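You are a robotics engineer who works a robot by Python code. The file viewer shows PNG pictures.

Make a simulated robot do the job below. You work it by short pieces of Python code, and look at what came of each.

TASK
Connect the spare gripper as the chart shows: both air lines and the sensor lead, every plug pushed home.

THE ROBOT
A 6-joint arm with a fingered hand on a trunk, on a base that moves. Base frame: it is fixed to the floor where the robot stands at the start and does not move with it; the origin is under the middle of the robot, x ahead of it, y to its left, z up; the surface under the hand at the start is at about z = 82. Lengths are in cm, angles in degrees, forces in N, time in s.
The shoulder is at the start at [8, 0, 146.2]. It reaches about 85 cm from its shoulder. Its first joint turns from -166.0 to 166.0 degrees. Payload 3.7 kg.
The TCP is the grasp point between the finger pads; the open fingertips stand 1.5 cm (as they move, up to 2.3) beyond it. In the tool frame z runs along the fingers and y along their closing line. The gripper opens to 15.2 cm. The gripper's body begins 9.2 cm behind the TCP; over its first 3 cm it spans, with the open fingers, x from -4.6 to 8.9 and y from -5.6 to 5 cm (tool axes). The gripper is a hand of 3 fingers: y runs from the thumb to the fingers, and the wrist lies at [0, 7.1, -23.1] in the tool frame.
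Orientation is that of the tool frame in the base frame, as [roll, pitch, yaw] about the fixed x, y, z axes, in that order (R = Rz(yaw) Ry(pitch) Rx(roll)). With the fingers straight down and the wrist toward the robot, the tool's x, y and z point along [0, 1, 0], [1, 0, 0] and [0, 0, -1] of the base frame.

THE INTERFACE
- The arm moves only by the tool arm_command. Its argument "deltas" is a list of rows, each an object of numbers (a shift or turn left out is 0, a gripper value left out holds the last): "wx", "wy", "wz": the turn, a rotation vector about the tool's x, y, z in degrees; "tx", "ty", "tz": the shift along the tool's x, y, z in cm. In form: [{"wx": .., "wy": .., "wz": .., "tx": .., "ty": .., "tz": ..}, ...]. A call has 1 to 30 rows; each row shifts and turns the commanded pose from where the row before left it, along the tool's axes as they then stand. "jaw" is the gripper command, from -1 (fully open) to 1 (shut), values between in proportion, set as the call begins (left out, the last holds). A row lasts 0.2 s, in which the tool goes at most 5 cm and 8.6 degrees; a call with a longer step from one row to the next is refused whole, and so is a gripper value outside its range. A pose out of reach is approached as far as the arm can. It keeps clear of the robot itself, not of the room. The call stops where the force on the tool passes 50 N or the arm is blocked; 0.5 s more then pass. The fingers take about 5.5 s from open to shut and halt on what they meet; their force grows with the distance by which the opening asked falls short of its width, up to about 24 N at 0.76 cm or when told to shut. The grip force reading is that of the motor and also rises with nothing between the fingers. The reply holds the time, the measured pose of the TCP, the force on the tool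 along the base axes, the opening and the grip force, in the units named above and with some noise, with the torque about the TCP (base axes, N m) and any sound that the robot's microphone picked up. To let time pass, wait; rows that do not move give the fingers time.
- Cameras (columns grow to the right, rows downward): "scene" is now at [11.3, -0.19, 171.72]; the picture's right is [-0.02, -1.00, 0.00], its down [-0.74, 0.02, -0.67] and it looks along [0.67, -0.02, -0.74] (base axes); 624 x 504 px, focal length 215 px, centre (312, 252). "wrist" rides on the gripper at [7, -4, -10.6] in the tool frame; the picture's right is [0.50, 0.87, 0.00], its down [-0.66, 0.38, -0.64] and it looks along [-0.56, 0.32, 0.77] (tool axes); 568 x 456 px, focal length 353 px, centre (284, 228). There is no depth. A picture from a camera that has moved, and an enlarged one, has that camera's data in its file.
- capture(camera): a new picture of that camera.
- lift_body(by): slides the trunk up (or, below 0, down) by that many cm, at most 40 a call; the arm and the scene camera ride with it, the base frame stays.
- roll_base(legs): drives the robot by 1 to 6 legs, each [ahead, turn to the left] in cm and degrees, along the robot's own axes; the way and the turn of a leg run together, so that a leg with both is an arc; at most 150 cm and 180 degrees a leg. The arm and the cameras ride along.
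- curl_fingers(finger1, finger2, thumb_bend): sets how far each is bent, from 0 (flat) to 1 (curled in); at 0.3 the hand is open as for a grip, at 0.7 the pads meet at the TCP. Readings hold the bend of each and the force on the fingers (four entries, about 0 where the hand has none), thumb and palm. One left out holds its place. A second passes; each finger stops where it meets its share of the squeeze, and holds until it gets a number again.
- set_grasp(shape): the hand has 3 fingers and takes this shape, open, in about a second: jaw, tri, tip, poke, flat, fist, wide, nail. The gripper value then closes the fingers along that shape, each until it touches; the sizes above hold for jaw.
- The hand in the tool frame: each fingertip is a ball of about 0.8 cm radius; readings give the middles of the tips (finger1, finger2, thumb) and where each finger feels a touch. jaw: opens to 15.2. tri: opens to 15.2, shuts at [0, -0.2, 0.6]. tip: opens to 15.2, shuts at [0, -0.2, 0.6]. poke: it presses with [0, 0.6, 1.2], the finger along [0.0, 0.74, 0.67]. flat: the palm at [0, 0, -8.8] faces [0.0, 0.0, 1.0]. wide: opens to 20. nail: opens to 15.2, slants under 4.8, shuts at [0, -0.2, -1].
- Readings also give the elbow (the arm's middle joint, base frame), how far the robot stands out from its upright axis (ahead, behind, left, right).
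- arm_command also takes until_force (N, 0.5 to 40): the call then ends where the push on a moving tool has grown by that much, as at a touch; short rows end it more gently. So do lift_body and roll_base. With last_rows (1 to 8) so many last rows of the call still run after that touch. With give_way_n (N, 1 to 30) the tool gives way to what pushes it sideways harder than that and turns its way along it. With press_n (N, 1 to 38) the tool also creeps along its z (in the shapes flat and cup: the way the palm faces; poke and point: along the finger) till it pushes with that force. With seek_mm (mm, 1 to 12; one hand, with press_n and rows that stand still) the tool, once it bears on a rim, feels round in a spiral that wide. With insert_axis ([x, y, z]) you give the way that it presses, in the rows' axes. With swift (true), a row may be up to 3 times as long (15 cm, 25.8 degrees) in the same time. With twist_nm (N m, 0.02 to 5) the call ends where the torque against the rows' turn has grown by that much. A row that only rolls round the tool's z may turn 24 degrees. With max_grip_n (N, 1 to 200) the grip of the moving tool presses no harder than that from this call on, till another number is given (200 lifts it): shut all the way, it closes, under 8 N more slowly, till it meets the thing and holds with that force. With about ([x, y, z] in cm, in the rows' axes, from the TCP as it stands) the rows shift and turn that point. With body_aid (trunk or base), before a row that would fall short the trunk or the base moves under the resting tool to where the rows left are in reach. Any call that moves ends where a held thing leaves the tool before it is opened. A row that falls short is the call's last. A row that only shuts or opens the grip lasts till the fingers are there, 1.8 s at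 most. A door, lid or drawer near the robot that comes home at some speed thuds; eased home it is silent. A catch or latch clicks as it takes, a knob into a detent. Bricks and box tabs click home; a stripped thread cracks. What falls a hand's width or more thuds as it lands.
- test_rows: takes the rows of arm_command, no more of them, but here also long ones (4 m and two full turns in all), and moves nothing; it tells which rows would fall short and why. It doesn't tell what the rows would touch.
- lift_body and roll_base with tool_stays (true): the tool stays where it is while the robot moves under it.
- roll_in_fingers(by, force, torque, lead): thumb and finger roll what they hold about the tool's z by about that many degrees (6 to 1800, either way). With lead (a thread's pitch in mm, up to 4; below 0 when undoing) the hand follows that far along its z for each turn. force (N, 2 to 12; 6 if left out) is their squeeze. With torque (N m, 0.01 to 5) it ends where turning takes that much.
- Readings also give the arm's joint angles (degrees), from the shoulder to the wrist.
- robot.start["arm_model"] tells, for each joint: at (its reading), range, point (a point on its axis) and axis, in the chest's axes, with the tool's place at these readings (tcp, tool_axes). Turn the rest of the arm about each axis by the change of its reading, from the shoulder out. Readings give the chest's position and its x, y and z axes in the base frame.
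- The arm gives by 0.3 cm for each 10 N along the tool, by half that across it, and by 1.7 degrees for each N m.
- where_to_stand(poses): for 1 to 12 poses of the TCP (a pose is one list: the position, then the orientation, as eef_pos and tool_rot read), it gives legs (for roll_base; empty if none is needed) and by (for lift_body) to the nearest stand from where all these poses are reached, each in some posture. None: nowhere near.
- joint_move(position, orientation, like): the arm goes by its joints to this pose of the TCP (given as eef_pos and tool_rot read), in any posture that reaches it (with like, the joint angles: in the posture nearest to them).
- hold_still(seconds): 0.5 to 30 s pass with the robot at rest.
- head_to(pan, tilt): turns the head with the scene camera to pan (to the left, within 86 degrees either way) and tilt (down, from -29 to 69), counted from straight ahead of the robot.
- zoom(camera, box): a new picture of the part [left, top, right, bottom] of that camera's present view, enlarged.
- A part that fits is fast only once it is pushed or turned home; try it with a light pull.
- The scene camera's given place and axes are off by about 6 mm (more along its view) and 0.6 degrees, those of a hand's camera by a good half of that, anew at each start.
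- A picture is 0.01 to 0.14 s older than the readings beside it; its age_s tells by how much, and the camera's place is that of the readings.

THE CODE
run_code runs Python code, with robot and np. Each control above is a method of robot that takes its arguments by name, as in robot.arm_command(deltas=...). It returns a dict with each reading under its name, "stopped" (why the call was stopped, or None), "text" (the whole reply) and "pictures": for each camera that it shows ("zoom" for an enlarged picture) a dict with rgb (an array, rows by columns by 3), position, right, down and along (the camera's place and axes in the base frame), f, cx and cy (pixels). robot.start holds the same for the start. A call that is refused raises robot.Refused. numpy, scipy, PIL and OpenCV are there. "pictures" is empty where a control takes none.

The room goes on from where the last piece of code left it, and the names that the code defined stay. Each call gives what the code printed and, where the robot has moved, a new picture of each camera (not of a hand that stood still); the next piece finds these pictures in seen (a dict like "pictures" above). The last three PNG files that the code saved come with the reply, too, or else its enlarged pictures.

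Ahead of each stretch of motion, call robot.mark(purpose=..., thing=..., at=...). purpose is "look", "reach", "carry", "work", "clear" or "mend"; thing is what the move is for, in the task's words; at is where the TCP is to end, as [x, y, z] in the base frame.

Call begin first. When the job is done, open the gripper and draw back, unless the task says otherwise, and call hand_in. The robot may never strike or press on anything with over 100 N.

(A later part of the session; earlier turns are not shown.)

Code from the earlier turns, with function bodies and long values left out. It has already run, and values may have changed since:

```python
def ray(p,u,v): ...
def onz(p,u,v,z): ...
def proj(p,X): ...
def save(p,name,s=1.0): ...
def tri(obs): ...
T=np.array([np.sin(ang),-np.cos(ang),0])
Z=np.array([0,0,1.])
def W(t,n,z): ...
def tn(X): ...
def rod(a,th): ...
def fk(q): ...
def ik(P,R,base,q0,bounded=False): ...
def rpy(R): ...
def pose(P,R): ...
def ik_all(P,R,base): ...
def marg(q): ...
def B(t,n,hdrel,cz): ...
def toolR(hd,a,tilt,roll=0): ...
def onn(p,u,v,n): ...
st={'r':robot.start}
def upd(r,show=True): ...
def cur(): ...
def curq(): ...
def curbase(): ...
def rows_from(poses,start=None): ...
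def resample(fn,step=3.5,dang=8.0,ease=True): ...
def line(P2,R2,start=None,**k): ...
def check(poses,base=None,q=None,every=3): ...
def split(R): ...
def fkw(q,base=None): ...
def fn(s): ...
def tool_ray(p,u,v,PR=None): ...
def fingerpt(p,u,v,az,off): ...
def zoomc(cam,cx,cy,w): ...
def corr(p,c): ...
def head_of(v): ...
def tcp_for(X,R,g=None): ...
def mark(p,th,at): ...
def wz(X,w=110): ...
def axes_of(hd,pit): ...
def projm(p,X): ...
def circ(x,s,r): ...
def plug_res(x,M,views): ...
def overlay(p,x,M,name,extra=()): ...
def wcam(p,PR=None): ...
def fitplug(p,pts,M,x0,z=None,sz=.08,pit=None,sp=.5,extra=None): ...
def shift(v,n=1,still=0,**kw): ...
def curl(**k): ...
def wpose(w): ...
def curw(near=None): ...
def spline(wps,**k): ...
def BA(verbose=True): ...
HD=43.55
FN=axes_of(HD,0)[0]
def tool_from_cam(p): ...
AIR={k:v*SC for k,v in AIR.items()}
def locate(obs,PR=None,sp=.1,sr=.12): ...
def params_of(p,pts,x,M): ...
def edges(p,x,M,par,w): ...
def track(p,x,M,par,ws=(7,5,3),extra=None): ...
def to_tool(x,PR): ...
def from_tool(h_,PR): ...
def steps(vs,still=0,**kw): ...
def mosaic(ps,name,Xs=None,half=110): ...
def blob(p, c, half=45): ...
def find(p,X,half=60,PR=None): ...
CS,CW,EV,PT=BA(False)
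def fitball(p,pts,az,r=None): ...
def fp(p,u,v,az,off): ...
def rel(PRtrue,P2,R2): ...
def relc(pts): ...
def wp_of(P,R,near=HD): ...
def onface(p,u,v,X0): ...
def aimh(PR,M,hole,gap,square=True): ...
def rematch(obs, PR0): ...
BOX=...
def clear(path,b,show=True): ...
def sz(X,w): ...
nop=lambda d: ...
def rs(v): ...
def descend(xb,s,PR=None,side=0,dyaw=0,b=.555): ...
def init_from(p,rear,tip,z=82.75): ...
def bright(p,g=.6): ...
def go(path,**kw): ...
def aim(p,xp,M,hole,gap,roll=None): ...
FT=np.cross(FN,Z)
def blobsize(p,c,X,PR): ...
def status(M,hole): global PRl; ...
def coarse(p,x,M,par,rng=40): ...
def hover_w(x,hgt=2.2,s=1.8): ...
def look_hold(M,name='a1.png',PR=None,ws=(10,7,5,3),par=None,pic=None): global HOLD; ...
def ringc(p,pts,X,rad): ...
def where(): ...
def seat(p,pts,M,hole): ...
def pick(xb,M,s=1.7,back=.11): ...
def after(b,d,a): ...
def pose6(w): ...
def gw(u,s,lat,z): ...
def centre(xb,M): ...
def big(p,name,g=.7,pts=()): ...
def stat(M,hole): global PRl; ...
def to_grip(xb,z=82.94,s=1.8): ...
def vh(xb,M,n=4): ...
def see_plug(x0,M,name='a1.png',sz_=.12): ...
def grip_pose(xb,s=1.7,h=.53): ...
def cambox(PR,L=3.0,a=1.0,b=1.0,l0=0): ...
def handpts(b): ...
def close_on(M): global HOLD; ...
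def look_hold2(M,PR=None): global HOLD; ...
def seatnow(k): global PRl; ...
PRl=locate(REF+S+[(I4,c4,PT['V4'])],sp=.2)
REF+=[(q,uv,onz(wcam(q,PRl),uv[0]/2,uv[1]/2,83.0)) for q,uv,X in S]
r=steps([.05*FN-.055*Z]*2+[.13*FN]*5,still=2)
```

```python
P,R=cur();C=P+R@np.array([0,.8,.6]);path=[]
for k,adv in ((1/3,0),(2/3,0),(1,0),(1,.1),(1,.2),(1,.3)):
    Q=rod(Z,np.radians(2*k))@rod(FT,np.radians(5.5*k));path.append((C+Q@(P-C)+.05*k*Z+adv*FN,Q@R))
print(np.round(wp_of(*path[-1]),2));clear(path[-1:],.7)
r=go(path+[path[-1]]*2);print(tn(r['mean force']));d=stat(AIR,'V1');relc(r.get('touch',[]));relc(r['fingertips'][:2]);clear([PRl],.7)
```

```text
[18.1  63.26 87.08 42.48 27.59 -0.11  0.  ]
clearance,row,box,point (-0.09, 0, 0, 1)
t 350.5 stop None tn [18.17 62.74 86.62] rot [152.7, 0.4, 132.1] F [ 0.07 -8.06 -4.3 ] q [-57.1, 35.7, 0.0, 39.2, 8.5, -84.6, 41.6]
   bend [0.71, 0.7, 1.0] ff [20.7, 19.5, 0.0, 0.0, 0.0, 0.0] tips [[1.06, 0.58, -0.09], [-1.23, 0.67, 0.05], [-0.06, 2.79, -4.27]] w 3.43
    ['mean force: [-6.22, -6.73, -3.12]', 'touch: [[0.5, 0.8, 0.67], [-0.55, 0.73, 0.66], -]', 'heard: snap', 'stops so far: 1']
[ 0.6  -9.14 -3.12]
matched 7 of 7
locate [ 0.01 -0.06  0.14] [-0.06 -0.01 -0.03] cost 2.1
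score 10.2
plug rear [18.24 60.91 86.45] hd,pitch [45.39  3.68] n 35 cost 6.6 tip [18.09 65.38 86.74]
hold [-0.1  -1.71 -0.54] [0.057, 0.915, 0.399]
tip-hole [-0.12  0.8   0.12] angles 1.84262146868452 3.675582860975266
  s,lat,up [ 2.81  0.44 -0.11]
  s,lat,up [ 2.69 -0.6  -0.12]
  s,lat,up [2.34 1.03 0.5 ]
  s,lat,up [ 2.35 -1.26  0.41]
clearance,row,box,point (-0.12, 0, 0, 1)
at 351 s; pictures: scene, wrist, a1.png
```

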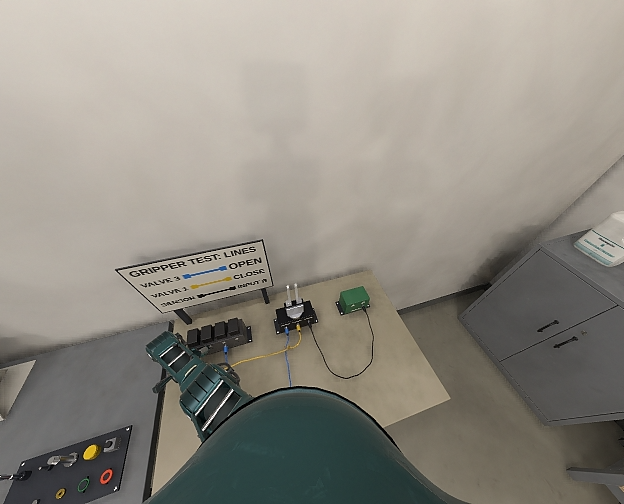

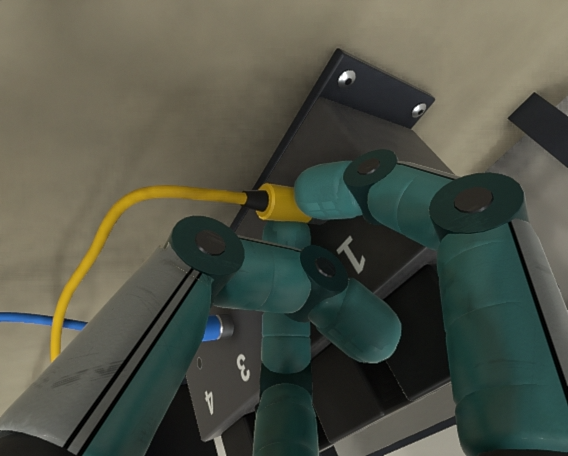

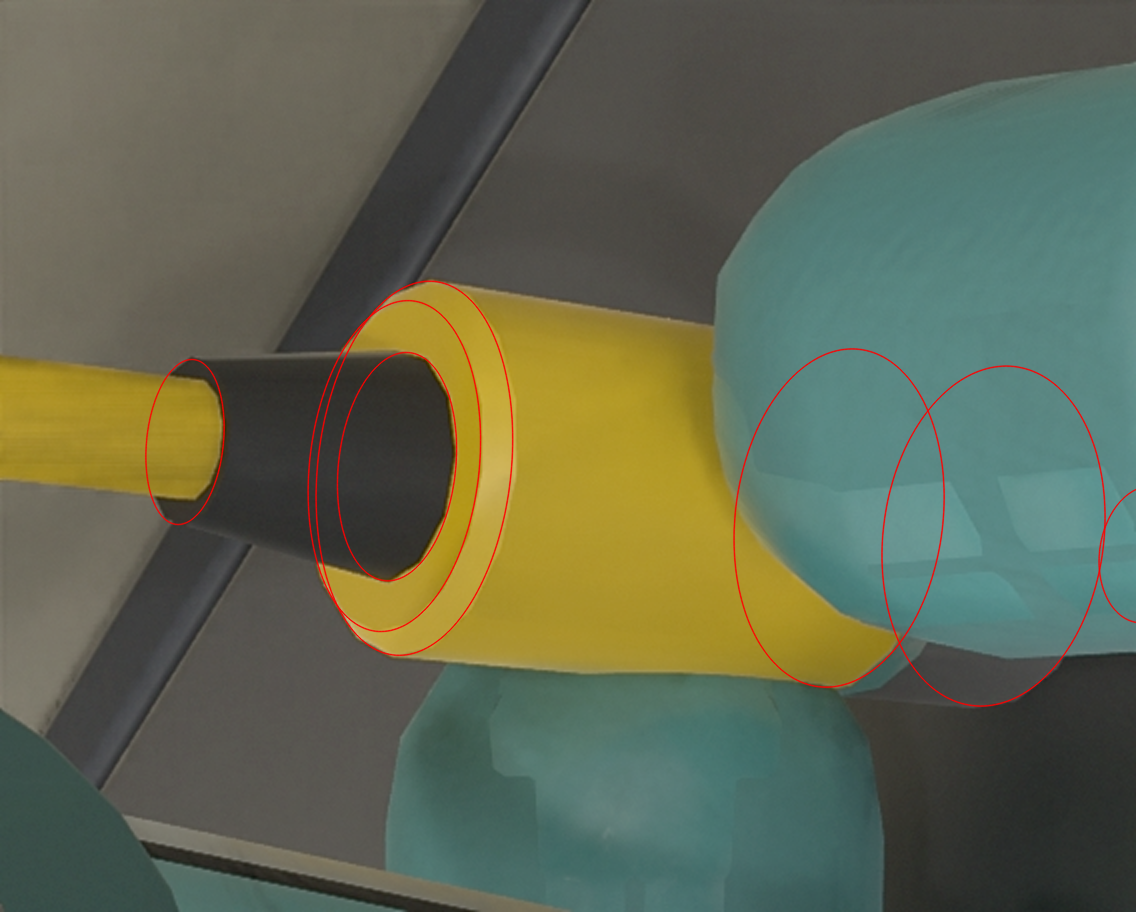

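```python
import inspect
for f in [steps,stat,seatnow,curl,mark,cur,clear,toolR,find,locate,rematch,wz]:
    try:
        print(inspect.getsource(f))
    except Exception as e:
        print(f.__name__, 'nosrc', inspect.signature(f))
print(REF if 'REF' in globals() else None)
P,R=cur(); print(tn(P))
```

```text
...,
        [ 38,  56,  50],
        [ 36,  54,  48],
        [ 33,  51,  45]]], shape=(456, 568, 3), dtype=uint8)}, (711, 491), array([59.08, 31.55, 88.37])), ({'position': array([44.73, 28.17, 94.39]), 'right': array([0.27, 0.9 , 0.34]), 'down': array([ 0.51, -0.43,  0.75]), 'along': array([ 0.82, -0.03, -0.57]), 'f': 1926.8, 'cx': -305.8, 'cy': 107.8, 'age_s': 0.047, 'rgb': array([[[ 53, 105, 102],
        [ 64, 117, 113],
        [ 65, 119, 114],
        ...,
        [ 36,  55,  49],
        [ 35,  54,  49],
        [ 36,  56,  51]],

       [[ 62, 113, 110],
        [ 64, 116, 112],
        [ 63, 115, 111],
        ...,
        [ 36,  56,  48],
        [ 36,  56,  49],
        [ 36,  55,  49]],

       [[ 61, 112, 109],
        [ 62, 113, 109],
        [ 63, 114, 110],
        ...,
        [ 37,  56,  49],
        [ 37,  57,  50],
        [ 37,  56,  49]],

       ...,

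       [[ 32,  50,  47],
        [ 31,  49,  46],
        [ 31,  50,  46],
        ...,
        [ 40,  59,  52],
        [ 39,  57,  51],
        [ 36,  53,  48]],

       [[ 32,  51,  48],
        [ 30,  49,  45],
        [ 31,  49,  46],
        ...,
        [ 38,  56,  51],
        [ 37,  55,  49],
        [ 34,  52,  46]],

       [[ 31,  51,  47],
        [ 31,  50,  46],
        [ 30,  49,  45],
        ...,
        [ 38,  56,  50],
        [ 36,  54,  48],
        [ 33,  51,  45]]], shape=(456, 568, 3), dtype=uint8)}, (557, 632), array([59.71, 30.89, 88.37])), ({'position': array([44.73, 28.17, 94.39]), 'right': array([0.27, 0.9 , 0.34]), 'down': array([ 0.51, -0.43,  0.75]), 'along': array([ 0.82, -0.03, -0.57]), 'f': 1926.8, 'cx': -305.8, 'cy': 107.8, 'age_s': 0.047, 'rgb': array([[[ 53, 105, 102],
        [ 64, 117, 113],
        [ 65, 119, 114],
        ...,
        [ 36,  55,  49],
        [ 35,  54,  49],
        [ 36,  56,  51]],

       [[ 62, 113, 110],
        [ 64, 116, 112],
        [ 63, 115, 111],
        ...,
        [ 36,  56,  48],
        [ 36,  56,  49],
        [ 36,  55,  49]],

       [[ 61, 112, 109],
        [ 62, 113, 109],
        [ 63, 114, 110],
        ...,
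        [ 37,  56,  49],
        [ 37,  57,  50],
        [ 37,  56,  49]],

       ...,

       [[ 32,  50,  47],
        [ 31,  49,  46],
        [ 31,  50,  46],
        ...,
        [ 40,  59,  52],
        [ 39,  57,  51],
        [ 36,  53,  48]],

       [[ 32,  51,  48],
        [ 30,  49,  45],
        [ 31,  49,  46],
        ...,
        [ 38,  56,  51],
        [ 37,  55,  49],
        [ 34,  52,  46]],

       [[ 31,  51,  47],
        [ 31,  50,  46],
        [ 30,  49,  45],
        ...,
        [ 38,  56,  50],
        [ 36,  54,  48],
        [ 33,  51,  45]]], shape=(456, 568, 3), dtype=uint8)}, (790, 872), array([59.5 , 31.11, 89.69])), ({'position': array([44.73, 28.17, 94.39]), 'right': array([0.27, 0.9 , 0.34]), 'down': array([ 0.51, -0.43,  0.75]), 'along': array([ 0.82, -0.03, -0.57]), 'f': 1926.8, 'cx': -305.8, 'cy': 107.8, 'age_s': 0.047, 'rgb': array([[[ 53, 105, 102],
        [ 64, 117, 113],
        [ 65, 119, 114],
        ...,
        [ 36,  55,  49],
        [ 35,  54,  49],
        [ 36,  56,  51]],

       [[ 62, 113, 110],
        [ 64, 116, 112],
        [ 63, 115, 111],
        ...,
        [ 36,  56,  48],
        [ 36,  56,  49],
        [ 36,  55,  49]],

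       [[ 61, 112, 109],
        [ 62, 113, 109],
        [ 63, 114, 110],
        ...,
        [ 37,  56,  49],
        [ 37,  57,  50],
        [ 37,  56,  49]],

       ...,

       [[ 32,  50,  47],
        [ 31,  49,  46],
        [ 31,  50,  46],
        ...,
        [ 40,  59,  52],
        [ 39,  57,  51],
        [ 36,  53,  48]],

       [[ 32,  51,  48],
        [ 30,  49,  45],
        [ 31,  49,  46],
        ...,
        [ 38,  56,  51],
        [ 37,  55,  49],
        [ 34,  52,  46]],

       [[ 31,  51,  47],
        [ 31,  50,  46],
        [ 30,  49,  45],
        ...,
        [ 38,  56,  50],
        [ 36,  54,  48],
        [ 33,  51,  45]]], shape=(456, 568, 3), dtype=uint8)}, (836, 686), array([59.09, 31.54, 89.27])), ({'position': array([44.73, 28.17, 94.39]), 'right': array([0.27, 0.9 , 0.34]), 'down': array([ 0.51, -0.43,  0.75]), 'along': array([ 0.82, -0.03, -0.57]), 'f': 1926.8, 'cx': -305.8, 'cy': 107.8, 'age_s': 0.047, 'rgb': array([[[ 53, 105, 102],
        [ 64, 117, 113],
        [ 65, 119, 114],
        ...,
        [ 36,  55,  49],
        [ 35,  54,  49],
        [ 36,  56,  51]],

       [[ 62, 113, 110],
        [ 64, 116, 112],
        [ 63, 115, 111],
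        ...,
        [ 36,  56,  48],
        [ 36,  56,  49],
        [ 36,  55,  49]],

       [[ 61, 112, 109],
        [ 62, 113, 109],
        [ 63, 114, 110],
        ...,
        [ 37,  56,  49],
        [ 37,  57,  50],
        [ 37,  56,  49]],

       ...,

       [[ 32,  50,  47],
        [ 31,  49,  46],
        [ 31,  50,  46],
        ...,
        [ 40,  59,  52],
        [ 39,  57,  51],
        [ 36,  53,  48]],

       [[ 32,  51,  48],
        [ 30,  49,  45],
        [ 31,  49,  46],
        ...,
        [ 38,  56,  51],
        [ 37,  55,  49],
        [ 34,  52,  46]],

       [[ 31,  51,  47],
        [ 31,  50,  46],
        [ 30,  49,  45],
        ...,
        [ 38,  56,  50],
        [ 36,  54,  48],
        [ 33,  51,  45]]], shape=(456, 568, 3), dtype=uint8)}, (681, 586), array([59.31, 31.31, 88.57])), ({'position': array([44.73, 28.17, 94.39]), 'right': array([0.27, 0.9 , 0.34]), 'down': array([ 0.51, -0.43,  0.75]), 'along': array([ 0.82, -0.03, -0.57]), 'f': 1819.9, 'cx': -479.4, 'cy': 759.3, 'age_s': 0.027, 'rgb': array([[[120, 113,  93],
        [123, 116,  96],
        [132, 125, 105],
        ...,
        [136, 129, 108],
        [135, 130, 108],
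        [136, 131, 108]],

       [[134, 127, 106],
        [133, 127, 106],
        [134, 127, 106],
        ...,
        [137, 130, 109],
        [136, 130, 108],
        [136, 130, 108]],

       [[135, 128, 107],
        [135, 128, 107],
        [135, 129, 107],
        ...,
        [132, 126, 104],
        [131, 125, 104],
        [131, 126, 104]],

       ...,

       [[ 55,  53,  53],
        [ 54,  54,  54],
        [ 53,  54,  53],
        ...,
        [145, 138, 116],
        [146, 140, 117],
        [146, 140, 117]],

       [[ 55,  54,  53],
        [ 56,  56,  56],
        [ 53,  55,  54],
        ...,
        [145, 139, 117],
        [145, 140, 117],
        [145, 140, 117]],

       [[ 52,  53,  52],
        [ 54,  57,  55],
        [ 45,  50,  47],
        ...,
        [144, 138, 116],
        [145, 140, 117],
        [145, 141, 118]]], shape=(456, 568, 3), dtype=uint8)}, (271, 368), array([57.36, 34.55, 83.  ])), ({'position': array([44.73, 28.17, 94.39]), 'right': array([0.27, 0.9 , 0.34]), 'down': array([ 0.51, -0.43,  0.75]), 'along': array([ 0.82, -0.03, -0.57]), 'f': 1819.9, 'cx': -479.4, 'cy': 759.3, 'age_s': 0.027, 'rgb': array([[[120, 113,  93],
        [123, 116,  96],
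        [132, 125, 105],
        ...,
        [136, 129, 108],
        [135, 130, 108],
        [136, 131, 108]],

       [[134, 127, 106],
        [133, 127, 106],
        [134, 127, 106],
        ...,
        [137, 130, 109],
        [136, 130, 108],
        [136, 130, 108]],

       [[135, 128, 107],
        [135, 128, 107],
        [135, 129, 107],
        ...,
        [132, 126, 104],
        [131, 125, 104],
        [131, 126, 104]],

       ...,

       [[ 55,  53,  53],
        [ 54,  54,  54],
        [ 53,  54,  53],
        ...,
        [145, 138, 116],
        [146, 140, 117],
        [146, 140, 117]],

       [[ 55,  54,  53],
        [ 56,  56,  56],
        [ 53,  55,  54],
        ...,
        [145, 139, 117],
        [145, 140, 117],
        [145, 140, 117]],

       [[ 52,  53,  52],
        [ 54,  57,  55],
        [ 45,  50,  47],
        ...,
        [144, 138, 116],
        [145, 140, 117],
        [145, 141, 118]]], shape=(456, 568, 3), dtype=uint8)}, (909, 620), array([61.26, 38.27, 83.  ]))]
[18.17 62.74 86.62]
at 351 s; pictures: none, as the robot has not moved
```

```python
P,R=cur()
mark('work','yellow air line plug, VALVE 1',P+.15*FN)
r=steps([.12*FN+.005*Z]*5,still=2)
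print(tn(r['eef_pos']),r.get('touch'),curq().round(1))
o=stat(AIR,'V1')
```

```text
t 352.0 stop None tn [18.18 62.78 86.62] rot [153.1, 0.5, 132.3] F [ -1.11 -17.15  -0.6 ] q [-56.8, 36.9, 0.0, 36.7, 8.6, -83.8, 41.0]
   bend [0.71, 0.7, 1.0] ff [25.1, 23.8, 0.0, 0.0, 0.0, 0.0] tips [[1.06, 0.58, -0.09], [-1.23, 0.67, 0.05], [0.04, 2.89, -4.32]] w 3.43
    ['mean force: [-13.55, -11.74, -1.4]', 'touch: [[0.52, 0.84, 0.64], [-0.6, 0.79, 0.64], -]', 'stops so far: 1'] [ -0.81 -17.91  -1.4 ]
[18.18 62.78 86.62] [[0.52, 0.84, 0.64], [-0.6, 0.79, 0.64], None] [-56.8  36.9  36.7   8.6 -83.8  41. ]
matched 7 of 7
locate [ 0.01 -0.06  0.13] [-0.01 -0.02 -0.04] cost 2.2
score 10.1
plug rear [18.23 60.94 86.48] hd,pitch [45.27  3.33] n 35 cost 6.7 tip [18.09 65.4  86.74]
hold [-0.08 -1.72 -0.56] [0.052, 0.916, 0.399]
tip-hole [-0.12  0.83  0.11] angles 1.716803028916857 3.3315916326760155
at 352 s; pictures: scene, wrist, a1.png
```

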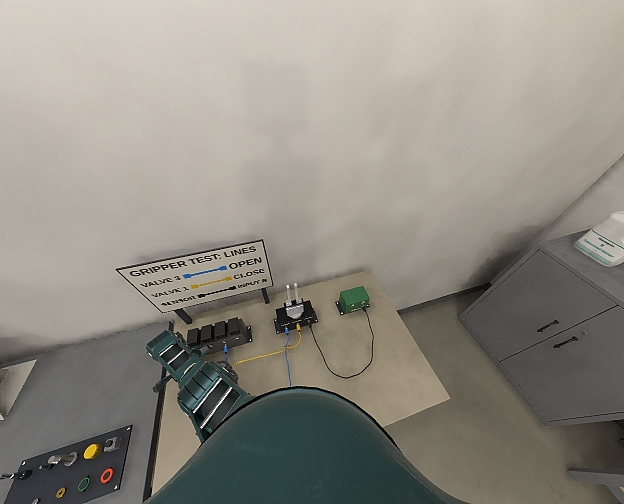

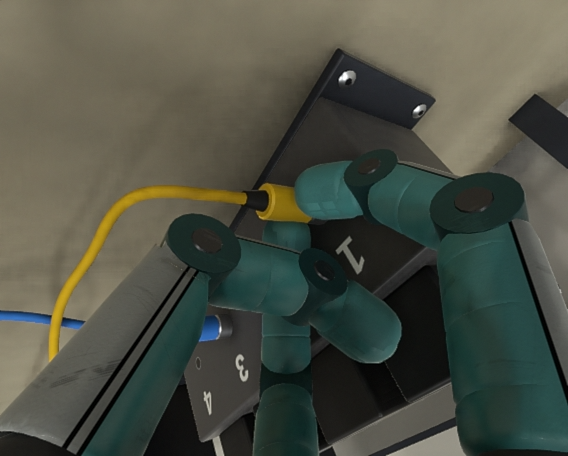

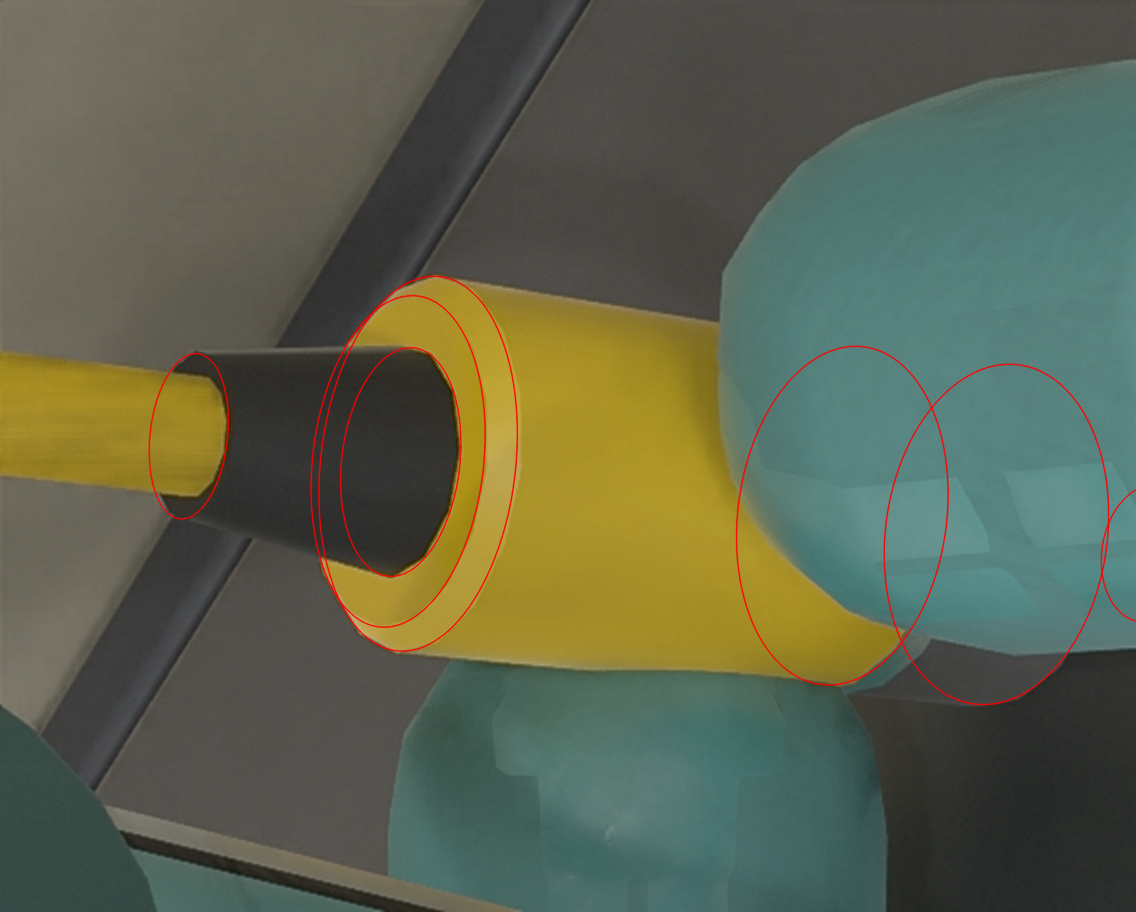

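```python
p,x=seatnow('V1');print(tn(x[:3]),x[3]-HD,x[4])
print(st['r']['text'])
print(AIR)
print(BOX)
clear([PRl],.705)
big(wz(PT['V3']-2*FN,112),'a2.png')
big(sz(PT['V3']-2*FN-4*T,60),'a3.png')
```

```text
matched 7 of 7
locate [ 0.01 -0.06  0.13] [-0.01 -0.03 -0.04] cost 2.2
tool [18.19 62.72 86.75]
plug rear [18.26 60.97 86.44] hd,pitch [44.76  3.4 ] n 36 cost 6.7 tip [18.16 65.44 86.7 ]
[18.26 60.97 86.44] 1.2143247233422514 3.3962595190064135
time: 352.0
eef_pos: [58.05, 30.03, 86.62]
tool_rot: [153.1, 0.5, 132.3]
wrist_force: [-13.2, -11.0, -0.6]
mean force: [-13.55, -11.74, -1.4]
moment: [-0.06, 0.07, 0.03]
width: 3.43
gripper_force: 24.4
shape: fingers
bend: [0.71, 0.7, 1.0]
finger forces: [25.1, 23.8, 0.0, 0.0, 0.0, 0.0]
fingertips: [[1.06, 0.58, -0.09], [-1.23, 0.67, 0.05], [0.04, 2.89, -4.32]]
touch: [[0.52, 0.84, 0.64], [-0.6, 0.79, 0.64], -]
joint angles: [-56.8, 36.9, 0.0, 36.7, 8.6, -83.8, 41.0]
elbow: [52.97, 3.47, 121.09]
joints allow a turn about the tool's z of: [110.0, -20.0]
trunk travel left (down, up): [-82.3, 1.7]
robot x, y, heading: [43.75, -23.35, 28.1]
stands out: [41.0, 26.8, 47.5, 30.4]
chest position: [43.42, -23.65, 146.18]
chest axes: [[0.8817, 0.4717, 0.0029], [-0.4717, 0.8817, 0.0006], [-0.0023, -0.002, 1.0]]
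head pan, tilt: [-1.4, 47.7]
stops so far: 1
{'rr': array([-0.  ,  0.27]), 'rb': array([0.81, 0.39]), 'rf': array([0.8 , 0.57]), 'ch': array([0.87, 0.64]), 'bc': array([2.72, 0.63]), 'cf': array([3.47, 0.65]), 'pe': array([4.28, 0.27]), 'tip': array([4.48, 0.11])}
[((14.9, 64.6, 82), (35.4, 72, 90.8)), ((16, 65.2, 90), (34.4, 71, 94.5)), ((48.9, 64.6, 82), (63.7, 72, 90.8)), ((53, 65, 90), (59.6, 71, 92)), ((53, 66.4, 90), (59.6, 70.5, 100)), ((54, 67.6, 100), (58.6, 69, 110)), ((77.8, 64.6, 82), (88.6, 72, 90.8)), ((7, 78.5, 82), (51, 81, 123))]
clearance,row,box,point (-0.16, 0, 0, 1)
at 352 s; pictures: a1.png, a2.png, a3.png
```

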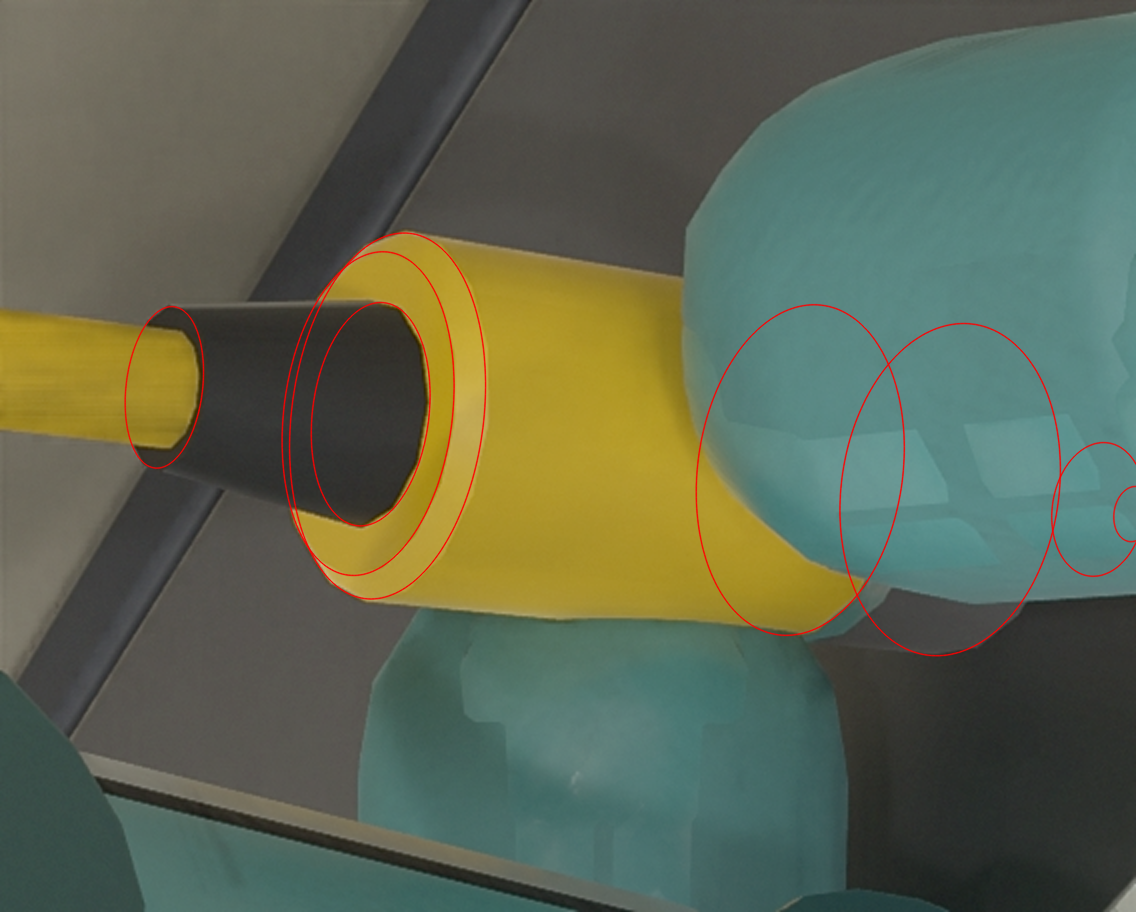

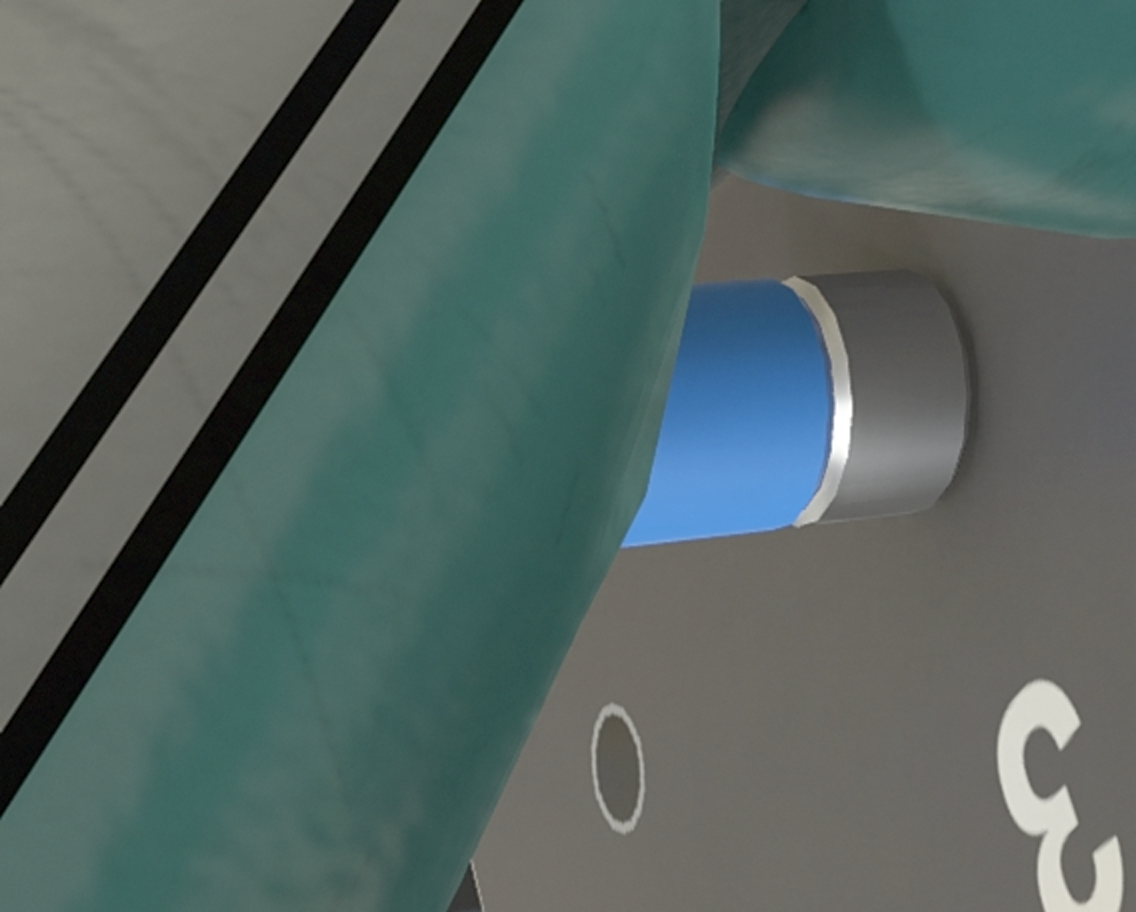

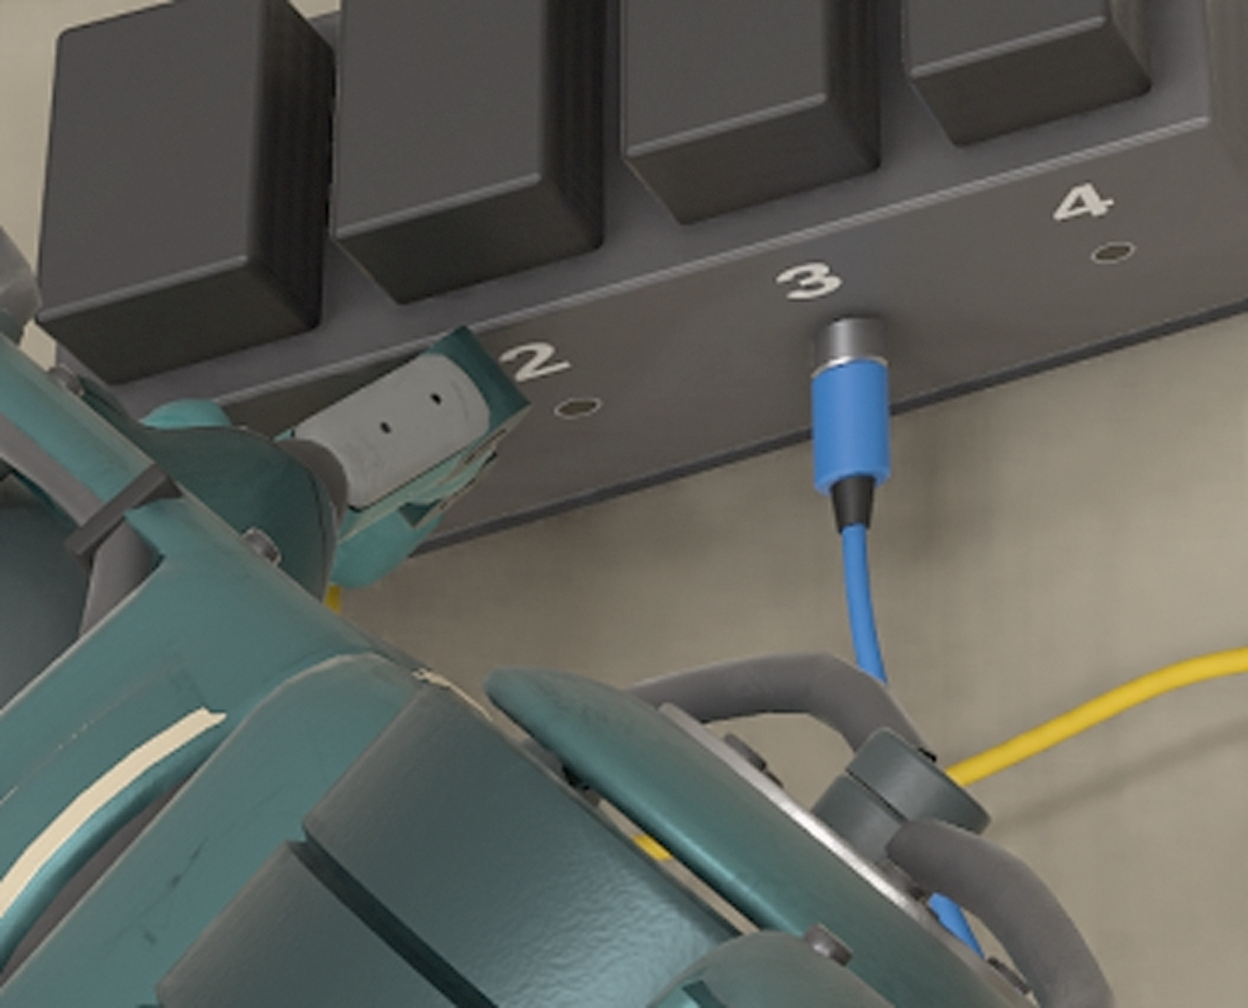

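```python
P,R=cur()
mark('work','yellow air line plug, VALVE 1',P+.1*FN+.1*Z)
r=steps([.02*FN+.08*Z-.015*FT]*3,still=2)
o=stat(AIR,'V1')
p,x=seatnow('V1');print(tn(x[:3]),x[3]-HD,x[4],tn(r['moment']))
```

```text
t 353.4 stop None tn [18.14 62.69 86.69] rot [153.3, 0.6, 132.5] F [ -1.09 -17.85  -5.2 ] q [-56.7, 36.8, 0.0, 37.2, 8.7, -84.4, 40.9]
   bend [0.7, 0.7, 1.0] ff [27.3, 24.3, 0.1, 0.1, 0.0, 0.0] tips [[1.06, 0.58, -0.09], [-1.08, 0.74, 0.0], [0.03, 2.91, -4.14]] w 3.28
    ['mean force: [-14.75, -12.14, -4.79]', 'touch: [[0.5, 0.85, 0.7], [-0.6, 0.8, 0.69], -]', 'stops so far: 1'] [ -1.35 -19.06  -4.79]
matched 7 of 7
locate [0.05 0.04 0.13] [-0.02 -0.02 -0.07] cost 4.0
score 10.4
plug rear [18.22 60.96 86.65] hd,pitch [45.13  0.79] n 35 cost 5.7 tip [18.1  65.44 86.72]
hold [-0.06 -1.66 -0.64] [0.047, 0.899, 0.436]
tip-hole [-0.12  0.86  0.09] angles 1.5769210792418775 0.794563963063476
matched 7 of 7
locate [0.05 0.04 0.13] [-0.02 -0.02 -0.06] cost 3.9
tool [18.19 62.74 86.82]
plug rear [18.25 61.   86.61] hd,pitch [44.66  0.86] n 36 cost 6.8 tip [18.16 65.48 86.68]
[18.25 61.   86.61] 1.1131386250695883 0.8603976866542642 [-0.17  0.01  0.05]
at 353 s; pictures: scene, wrist, a1.png
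```

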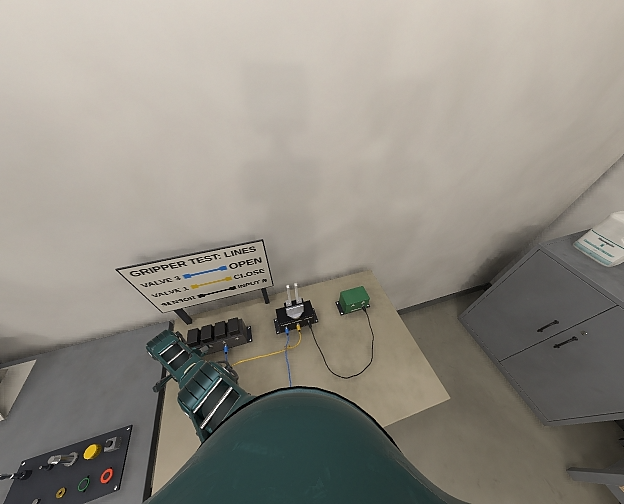

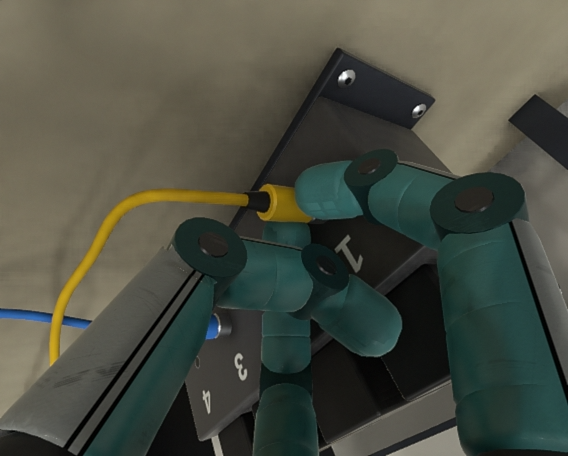

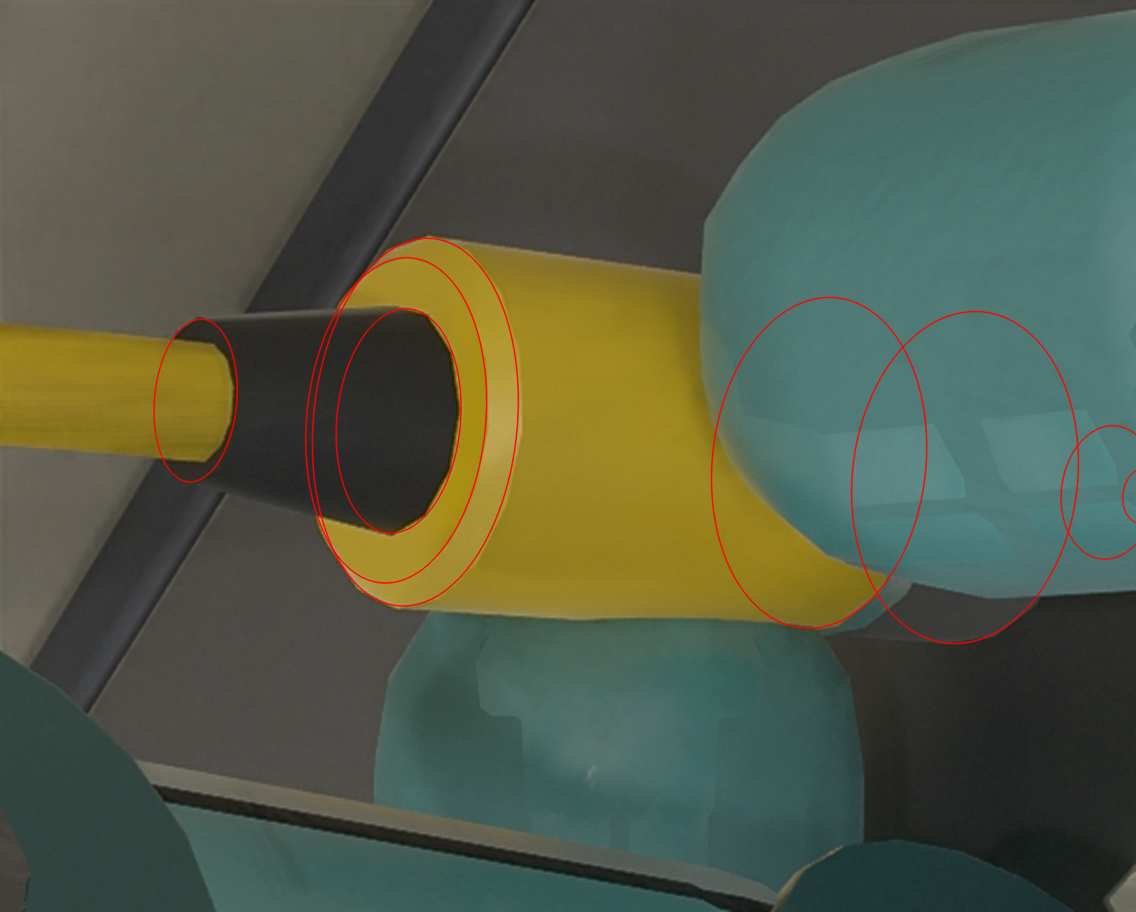

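```python
P,R=cur()
mark('work','yellow air line plug, VALVE 1 (light pull)',P-.2*FN)
r=steps([-.2*FN-.08*Z+.01*FT]*4,still=2)
F=tn(r['mean force'])
dn=float(np.clip((F[1]-2.5)/17,-.75,0));dz=float(np.clip((F[2]+.3)/22+.1*dn,-.25,.1));dt=float(np.clip(F[0]/25,-.1,.1));print(dn,dz,dt)
r=steps([(dn*FN+dz*Z+dt*FT)/3]*3,still=2)
o=stat(AIR,'V1')
p,x=seatnow('V1');print(tn(x[:3]),x[3]-HD,x[4],tn(r['moment']))
```

```text
t 354.7 stop None tn [18.13 62.69 86.68] rot [152.7, 0.4, 132.2] F [ 0.27 -7.42 -1.6 ] q [-57.1, 35.7, 0.0, 39.3, 8.4, -84.7, 41.7]
   bend [0.7, 0.7, 1.0] ff [20.5, 20.5, 0.0, 0.1, 0.0, 0.1] tips [[1.06, 0.58, -0.09], [-1.08, 0.74, 0.0], [0.04, 2.97, -4.14]] w 3.29
    ['mean force: [-5.61, -5.55, -1.68]', 'touch: [[0.61, 0.84, 0.7], [-0.59, 0.79, 0.65], -]', 'stops so far: 1'] [ 0.16 -7.89 -1.68]
-0.6111598892046629 -0.12384326164773903 0.006566343579049465
t 356.0 stop None tn [18.12 62.66 86.67] rot [152.2, 0.2, 131.9] F [ 2.18  3.17 -0.4 ] q [-57.4, 34.6, 0.0, 41.6, 8.2, -85.2, 42.1]
   bend [0.7, 0.7, 1.0] ff [14.0, 15.3, 0.0, 0.0, 0.0, 0.1] tips [[1.17, 0.66, 0.06], [-1.08, 0.74, 0.0], [0.02, 2.86, -4.21]] w 3.39
    ['mean force: [1.79, 0.8, -0.37]', 'touch: [[0.57, 0.78, 0.72], [-0.54, 0.72, 0.56], -]', 'stops so far: 1'] [ 0.65  1.85 -0.37]
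matched 7 of 7
locate [0.03 0.03 0.14] [-0.03 -0.01 -0.01] cost 2.0
score 10.5
plug rear [18.14 60.92 86.63] hd,pitch [44.11  1.36] n 35 cost 4.1 tip [18.1  65.4  86.74]
hold [-0.04 -1.65 -0.66] [0.039, 0.895, 0.445]
tip-hole [-0.12  0.82  0.11] angles 0.5572601953304499 1.3611538203455418
matched 7 of 7
locate [0.03 0.02 0.14] [-0.03 -0.01 -0.01] cost 1.9
tool [18.15 62.69 86.81]
plug rear [18.2  60.98 86.57] hd,pitch [43.86  1.57] n 36 cost 6.9 tip [18.17 65.46 86.69]
[18.2  60.98 86.57] 0.30622900316641477 1.569211601915616 [-0.04 -0.01 -0.04]
at 356 s; pictures: scene, wrist, a1.png
```

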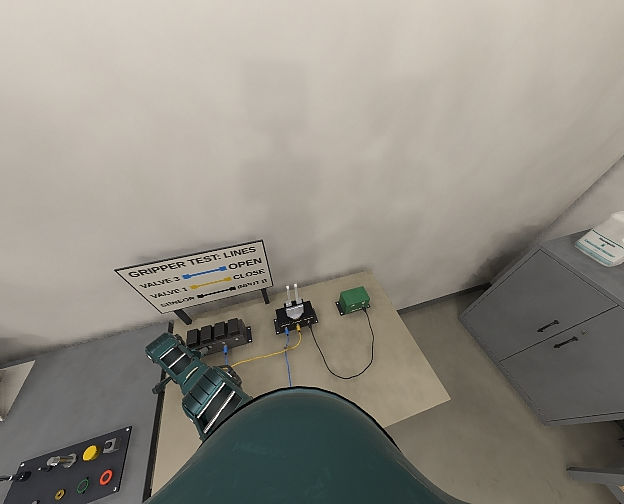

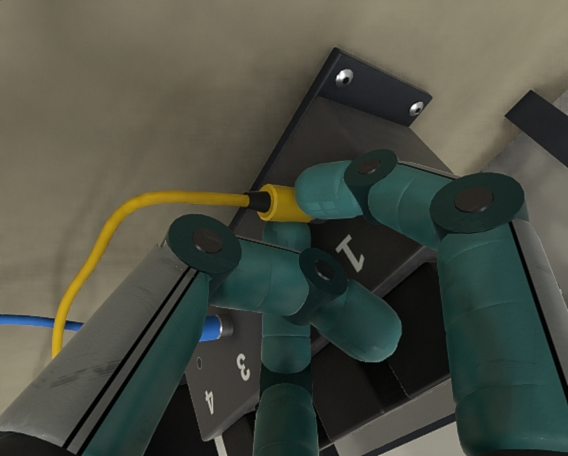

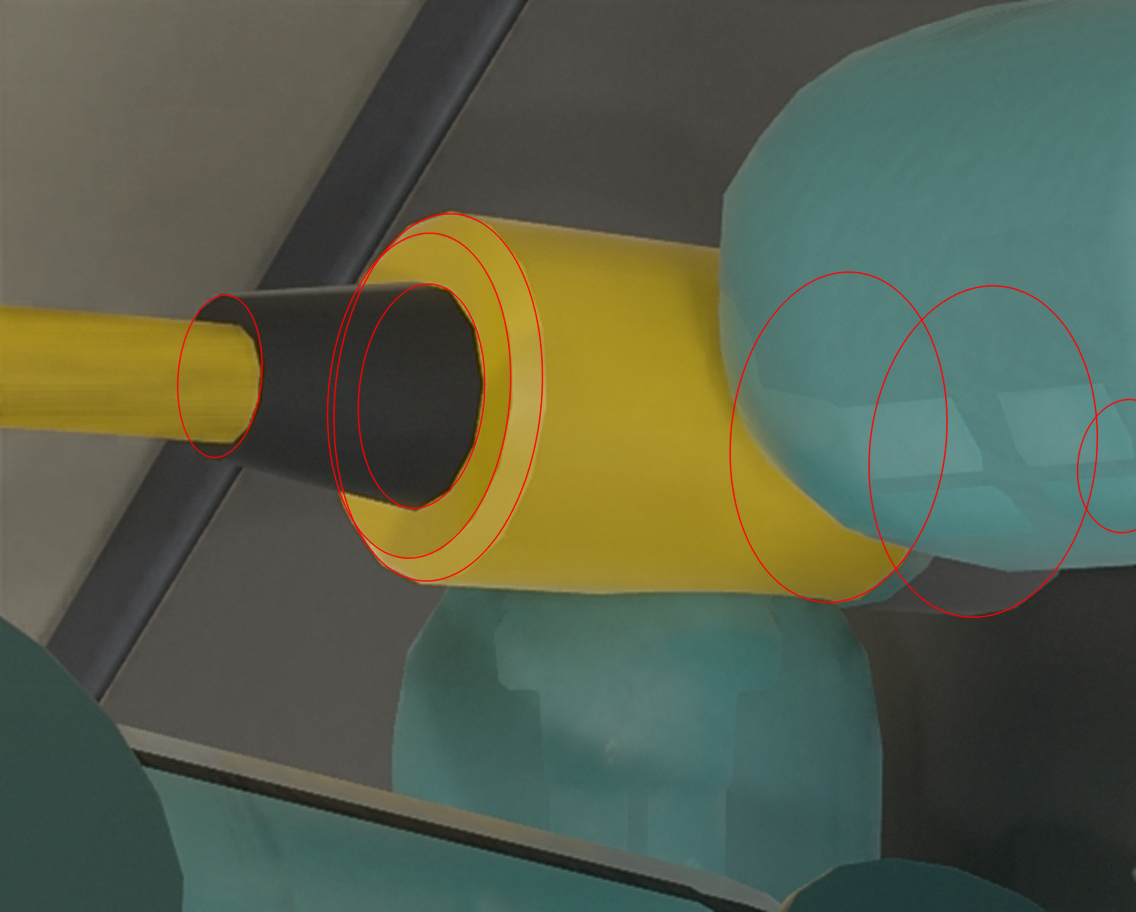

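```python
P,R=cur()
mark('clear','yellow air line plug, VALVE 1',P-2*FN+3.2*Z)
r=steps([.12*FN+.03*FT+.02*Z])
r=curl(finger1=.64,finger2=.64)
print(r['fingertips'],tn(r['wrist_force']))
p,x=seatnow('V1');print(tn(x[:3]),x[3]-HD,x[4])
```

```text
t 356.6 stop None tn [18.12 62.66 86.66] rot [152.2, 0.2, 131.9] F [ 1.71  2.24 -0.4 ] q [-57.3, 34.6, 0.0, 41.3, 8.2, -85.1, 42.1]
   bend [0.7, 0.7, 1.0] ff [14.2, 15.5, 0.0, 0.0, 0.0, 0.1] tips [[1.17, 0.66, 0.06], [-1.08, 0.74, 0.0], [0.03, 2.92, -4.12]] w 3.31
    ['touch: [[0.63, 0.64, 0.77], [-0.61, 0.72, 0.65], -]', 'stops so far: 1'] 
t 357.9 stop None tn [18.13 62.6  86.67] rot [152.2, 0.2, 132.1] F [-0.37  0.49 -0.1 ] q [-57.4, 34.5, 0.0, 41.6, 8.2, -85.1, 42.1]
   bend [0.65, 0.66, 1.0] ff [0.0, 0.1, 0.0, 0.0, 0.0, 0.0] tips [[1.72, 1.05, 0.51], [-1.54, 0.84, 0.46], [0.01, 2.86, -4.25]] w 3.94
    None 0.0
[[1.72, 1.05, 0.51], [-1.54, 0.84, 0.46], [0.01, 2.86, -4.25]] [-0.37  0.49 -0.1 ]
matched 7 of 7
locate [0.02 0.   0.15] [-0.   -0.02 -0.04] cost 1.4
tool [18.15 62.6  86.82]
plug rear [18.2  60.98 86.55] hd,pitch [43.77  1.81] n 38 cost 5.6 tip [18.18 65.46 86.69]
[18.2  60.98 86.55] 0.2248640008189895 1.805318325659862
at 358 s; pictures: scene, wrist, a1.png
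```

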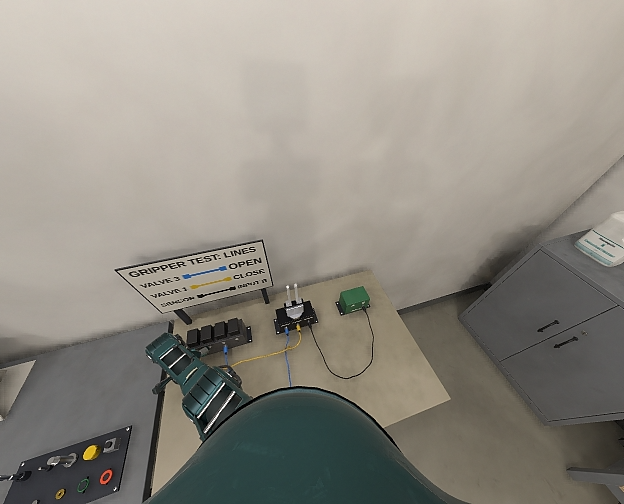

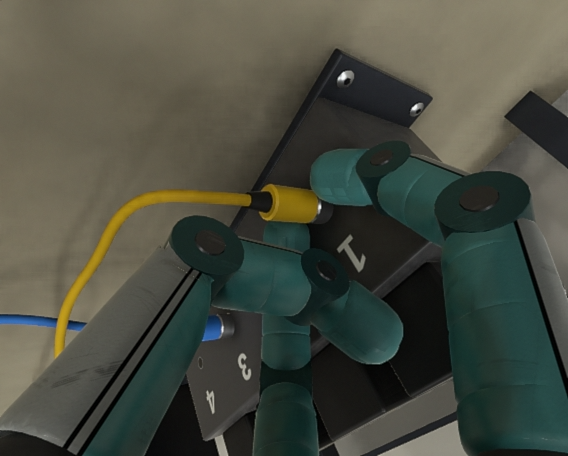

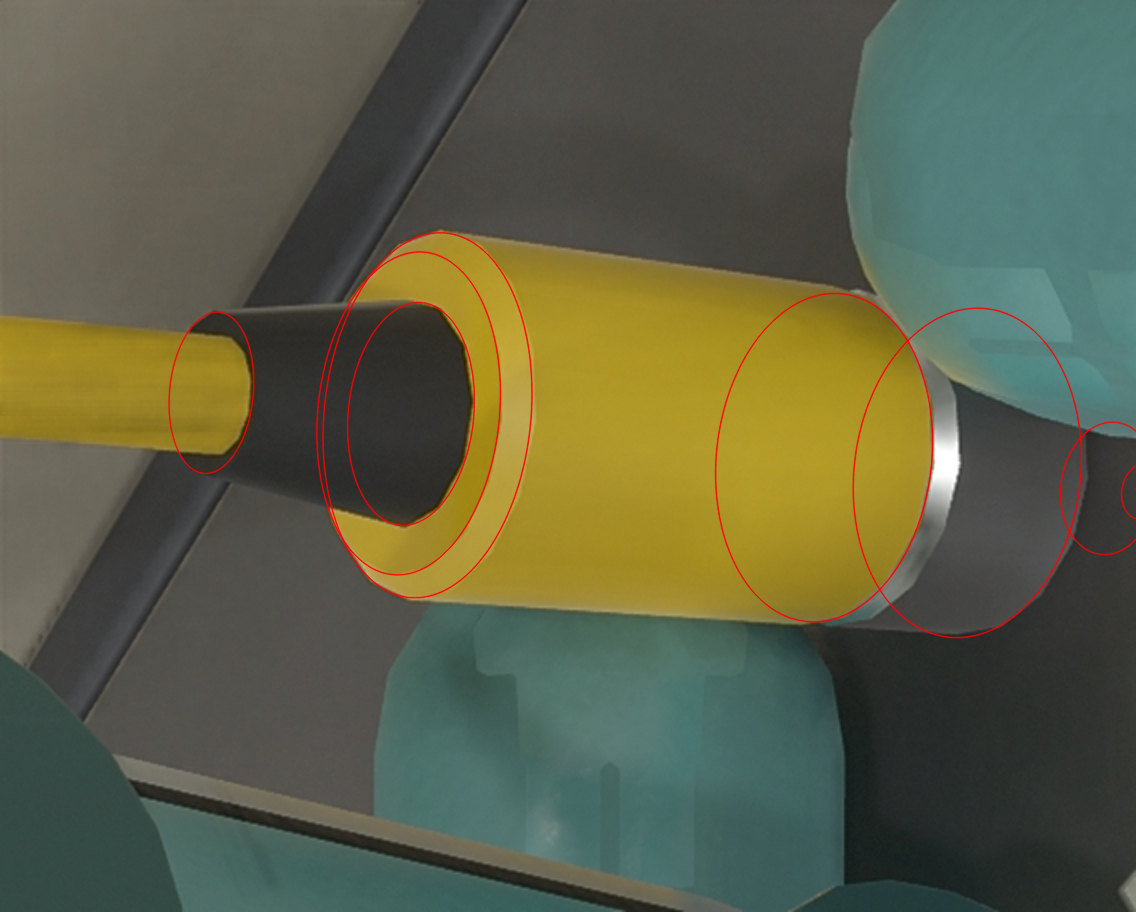

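```python
P,R=cur()
print(curw(HD))
path=spline([(18.15,61.9,87.8,HD-1.5,27.5),(18.3,60.9,89.5,HD-1.5,27.5),(19.5,58.5,92.0,HD-1.5,27.5)],step=1.2)
check(path,every=2);clear(path[1:],.65)
mark('clear','yellow air line plug, VALVE 1',path[-1][0])
r=go(path)
big(wz(PT['V3']-2*FN,112),'a2.png')
big(wz(PT['V1']-2*FN,112),'a1.png')
big(sz(PT['V2']-2*FN,60),'a3.png')
```

```text
[18.14 63.18 86.97 42.1  27.8  -0.2   0.  ]
0 [18.13 62.14 86.89] [-58.  34.  44.   8. -86.  42.] 0.0
2 [18.19 60.78 88.38] [-59.  30.  55.   9. -93.  44.] 0.0
4 [18.51 59.64 90.06] [-59.  26.  64.   9. -99.  46.] 0.0
6 [19.25 58.28 91.41] [ -60.   23.   72.    9. -104.   47.] 0.0
7 [19.49 57.92 91.7 ] [ -60.   22.   74.    9. -105.   48.] 0.0
min margin 10.113856485178601
clearance,row,box,point (1.06, 0, 0, 1)
t 360.0 stop None tn [19.48 57.93 91.72] rot [152.3, 0.2, 132.1] F [-0.57  0.27 -0.3 ] q [-60.3, 22.0, 0.0, 74.6, 9.0, -104.9, 47.9]
   bend [0.64, 0.64, 1.0] ff [0.0, 0.1, 0.1, 0.0, 0.0, 0.0] tips [[1.73, 1.01, 0.65], [-1.64, 1.02, 0.63], [0.01, 2.97, -4.03]] w 3.81
    ['stops so far: 1']
at 360 s; pictures: scene, wrist, a2.png, a1.png, a3.png
```

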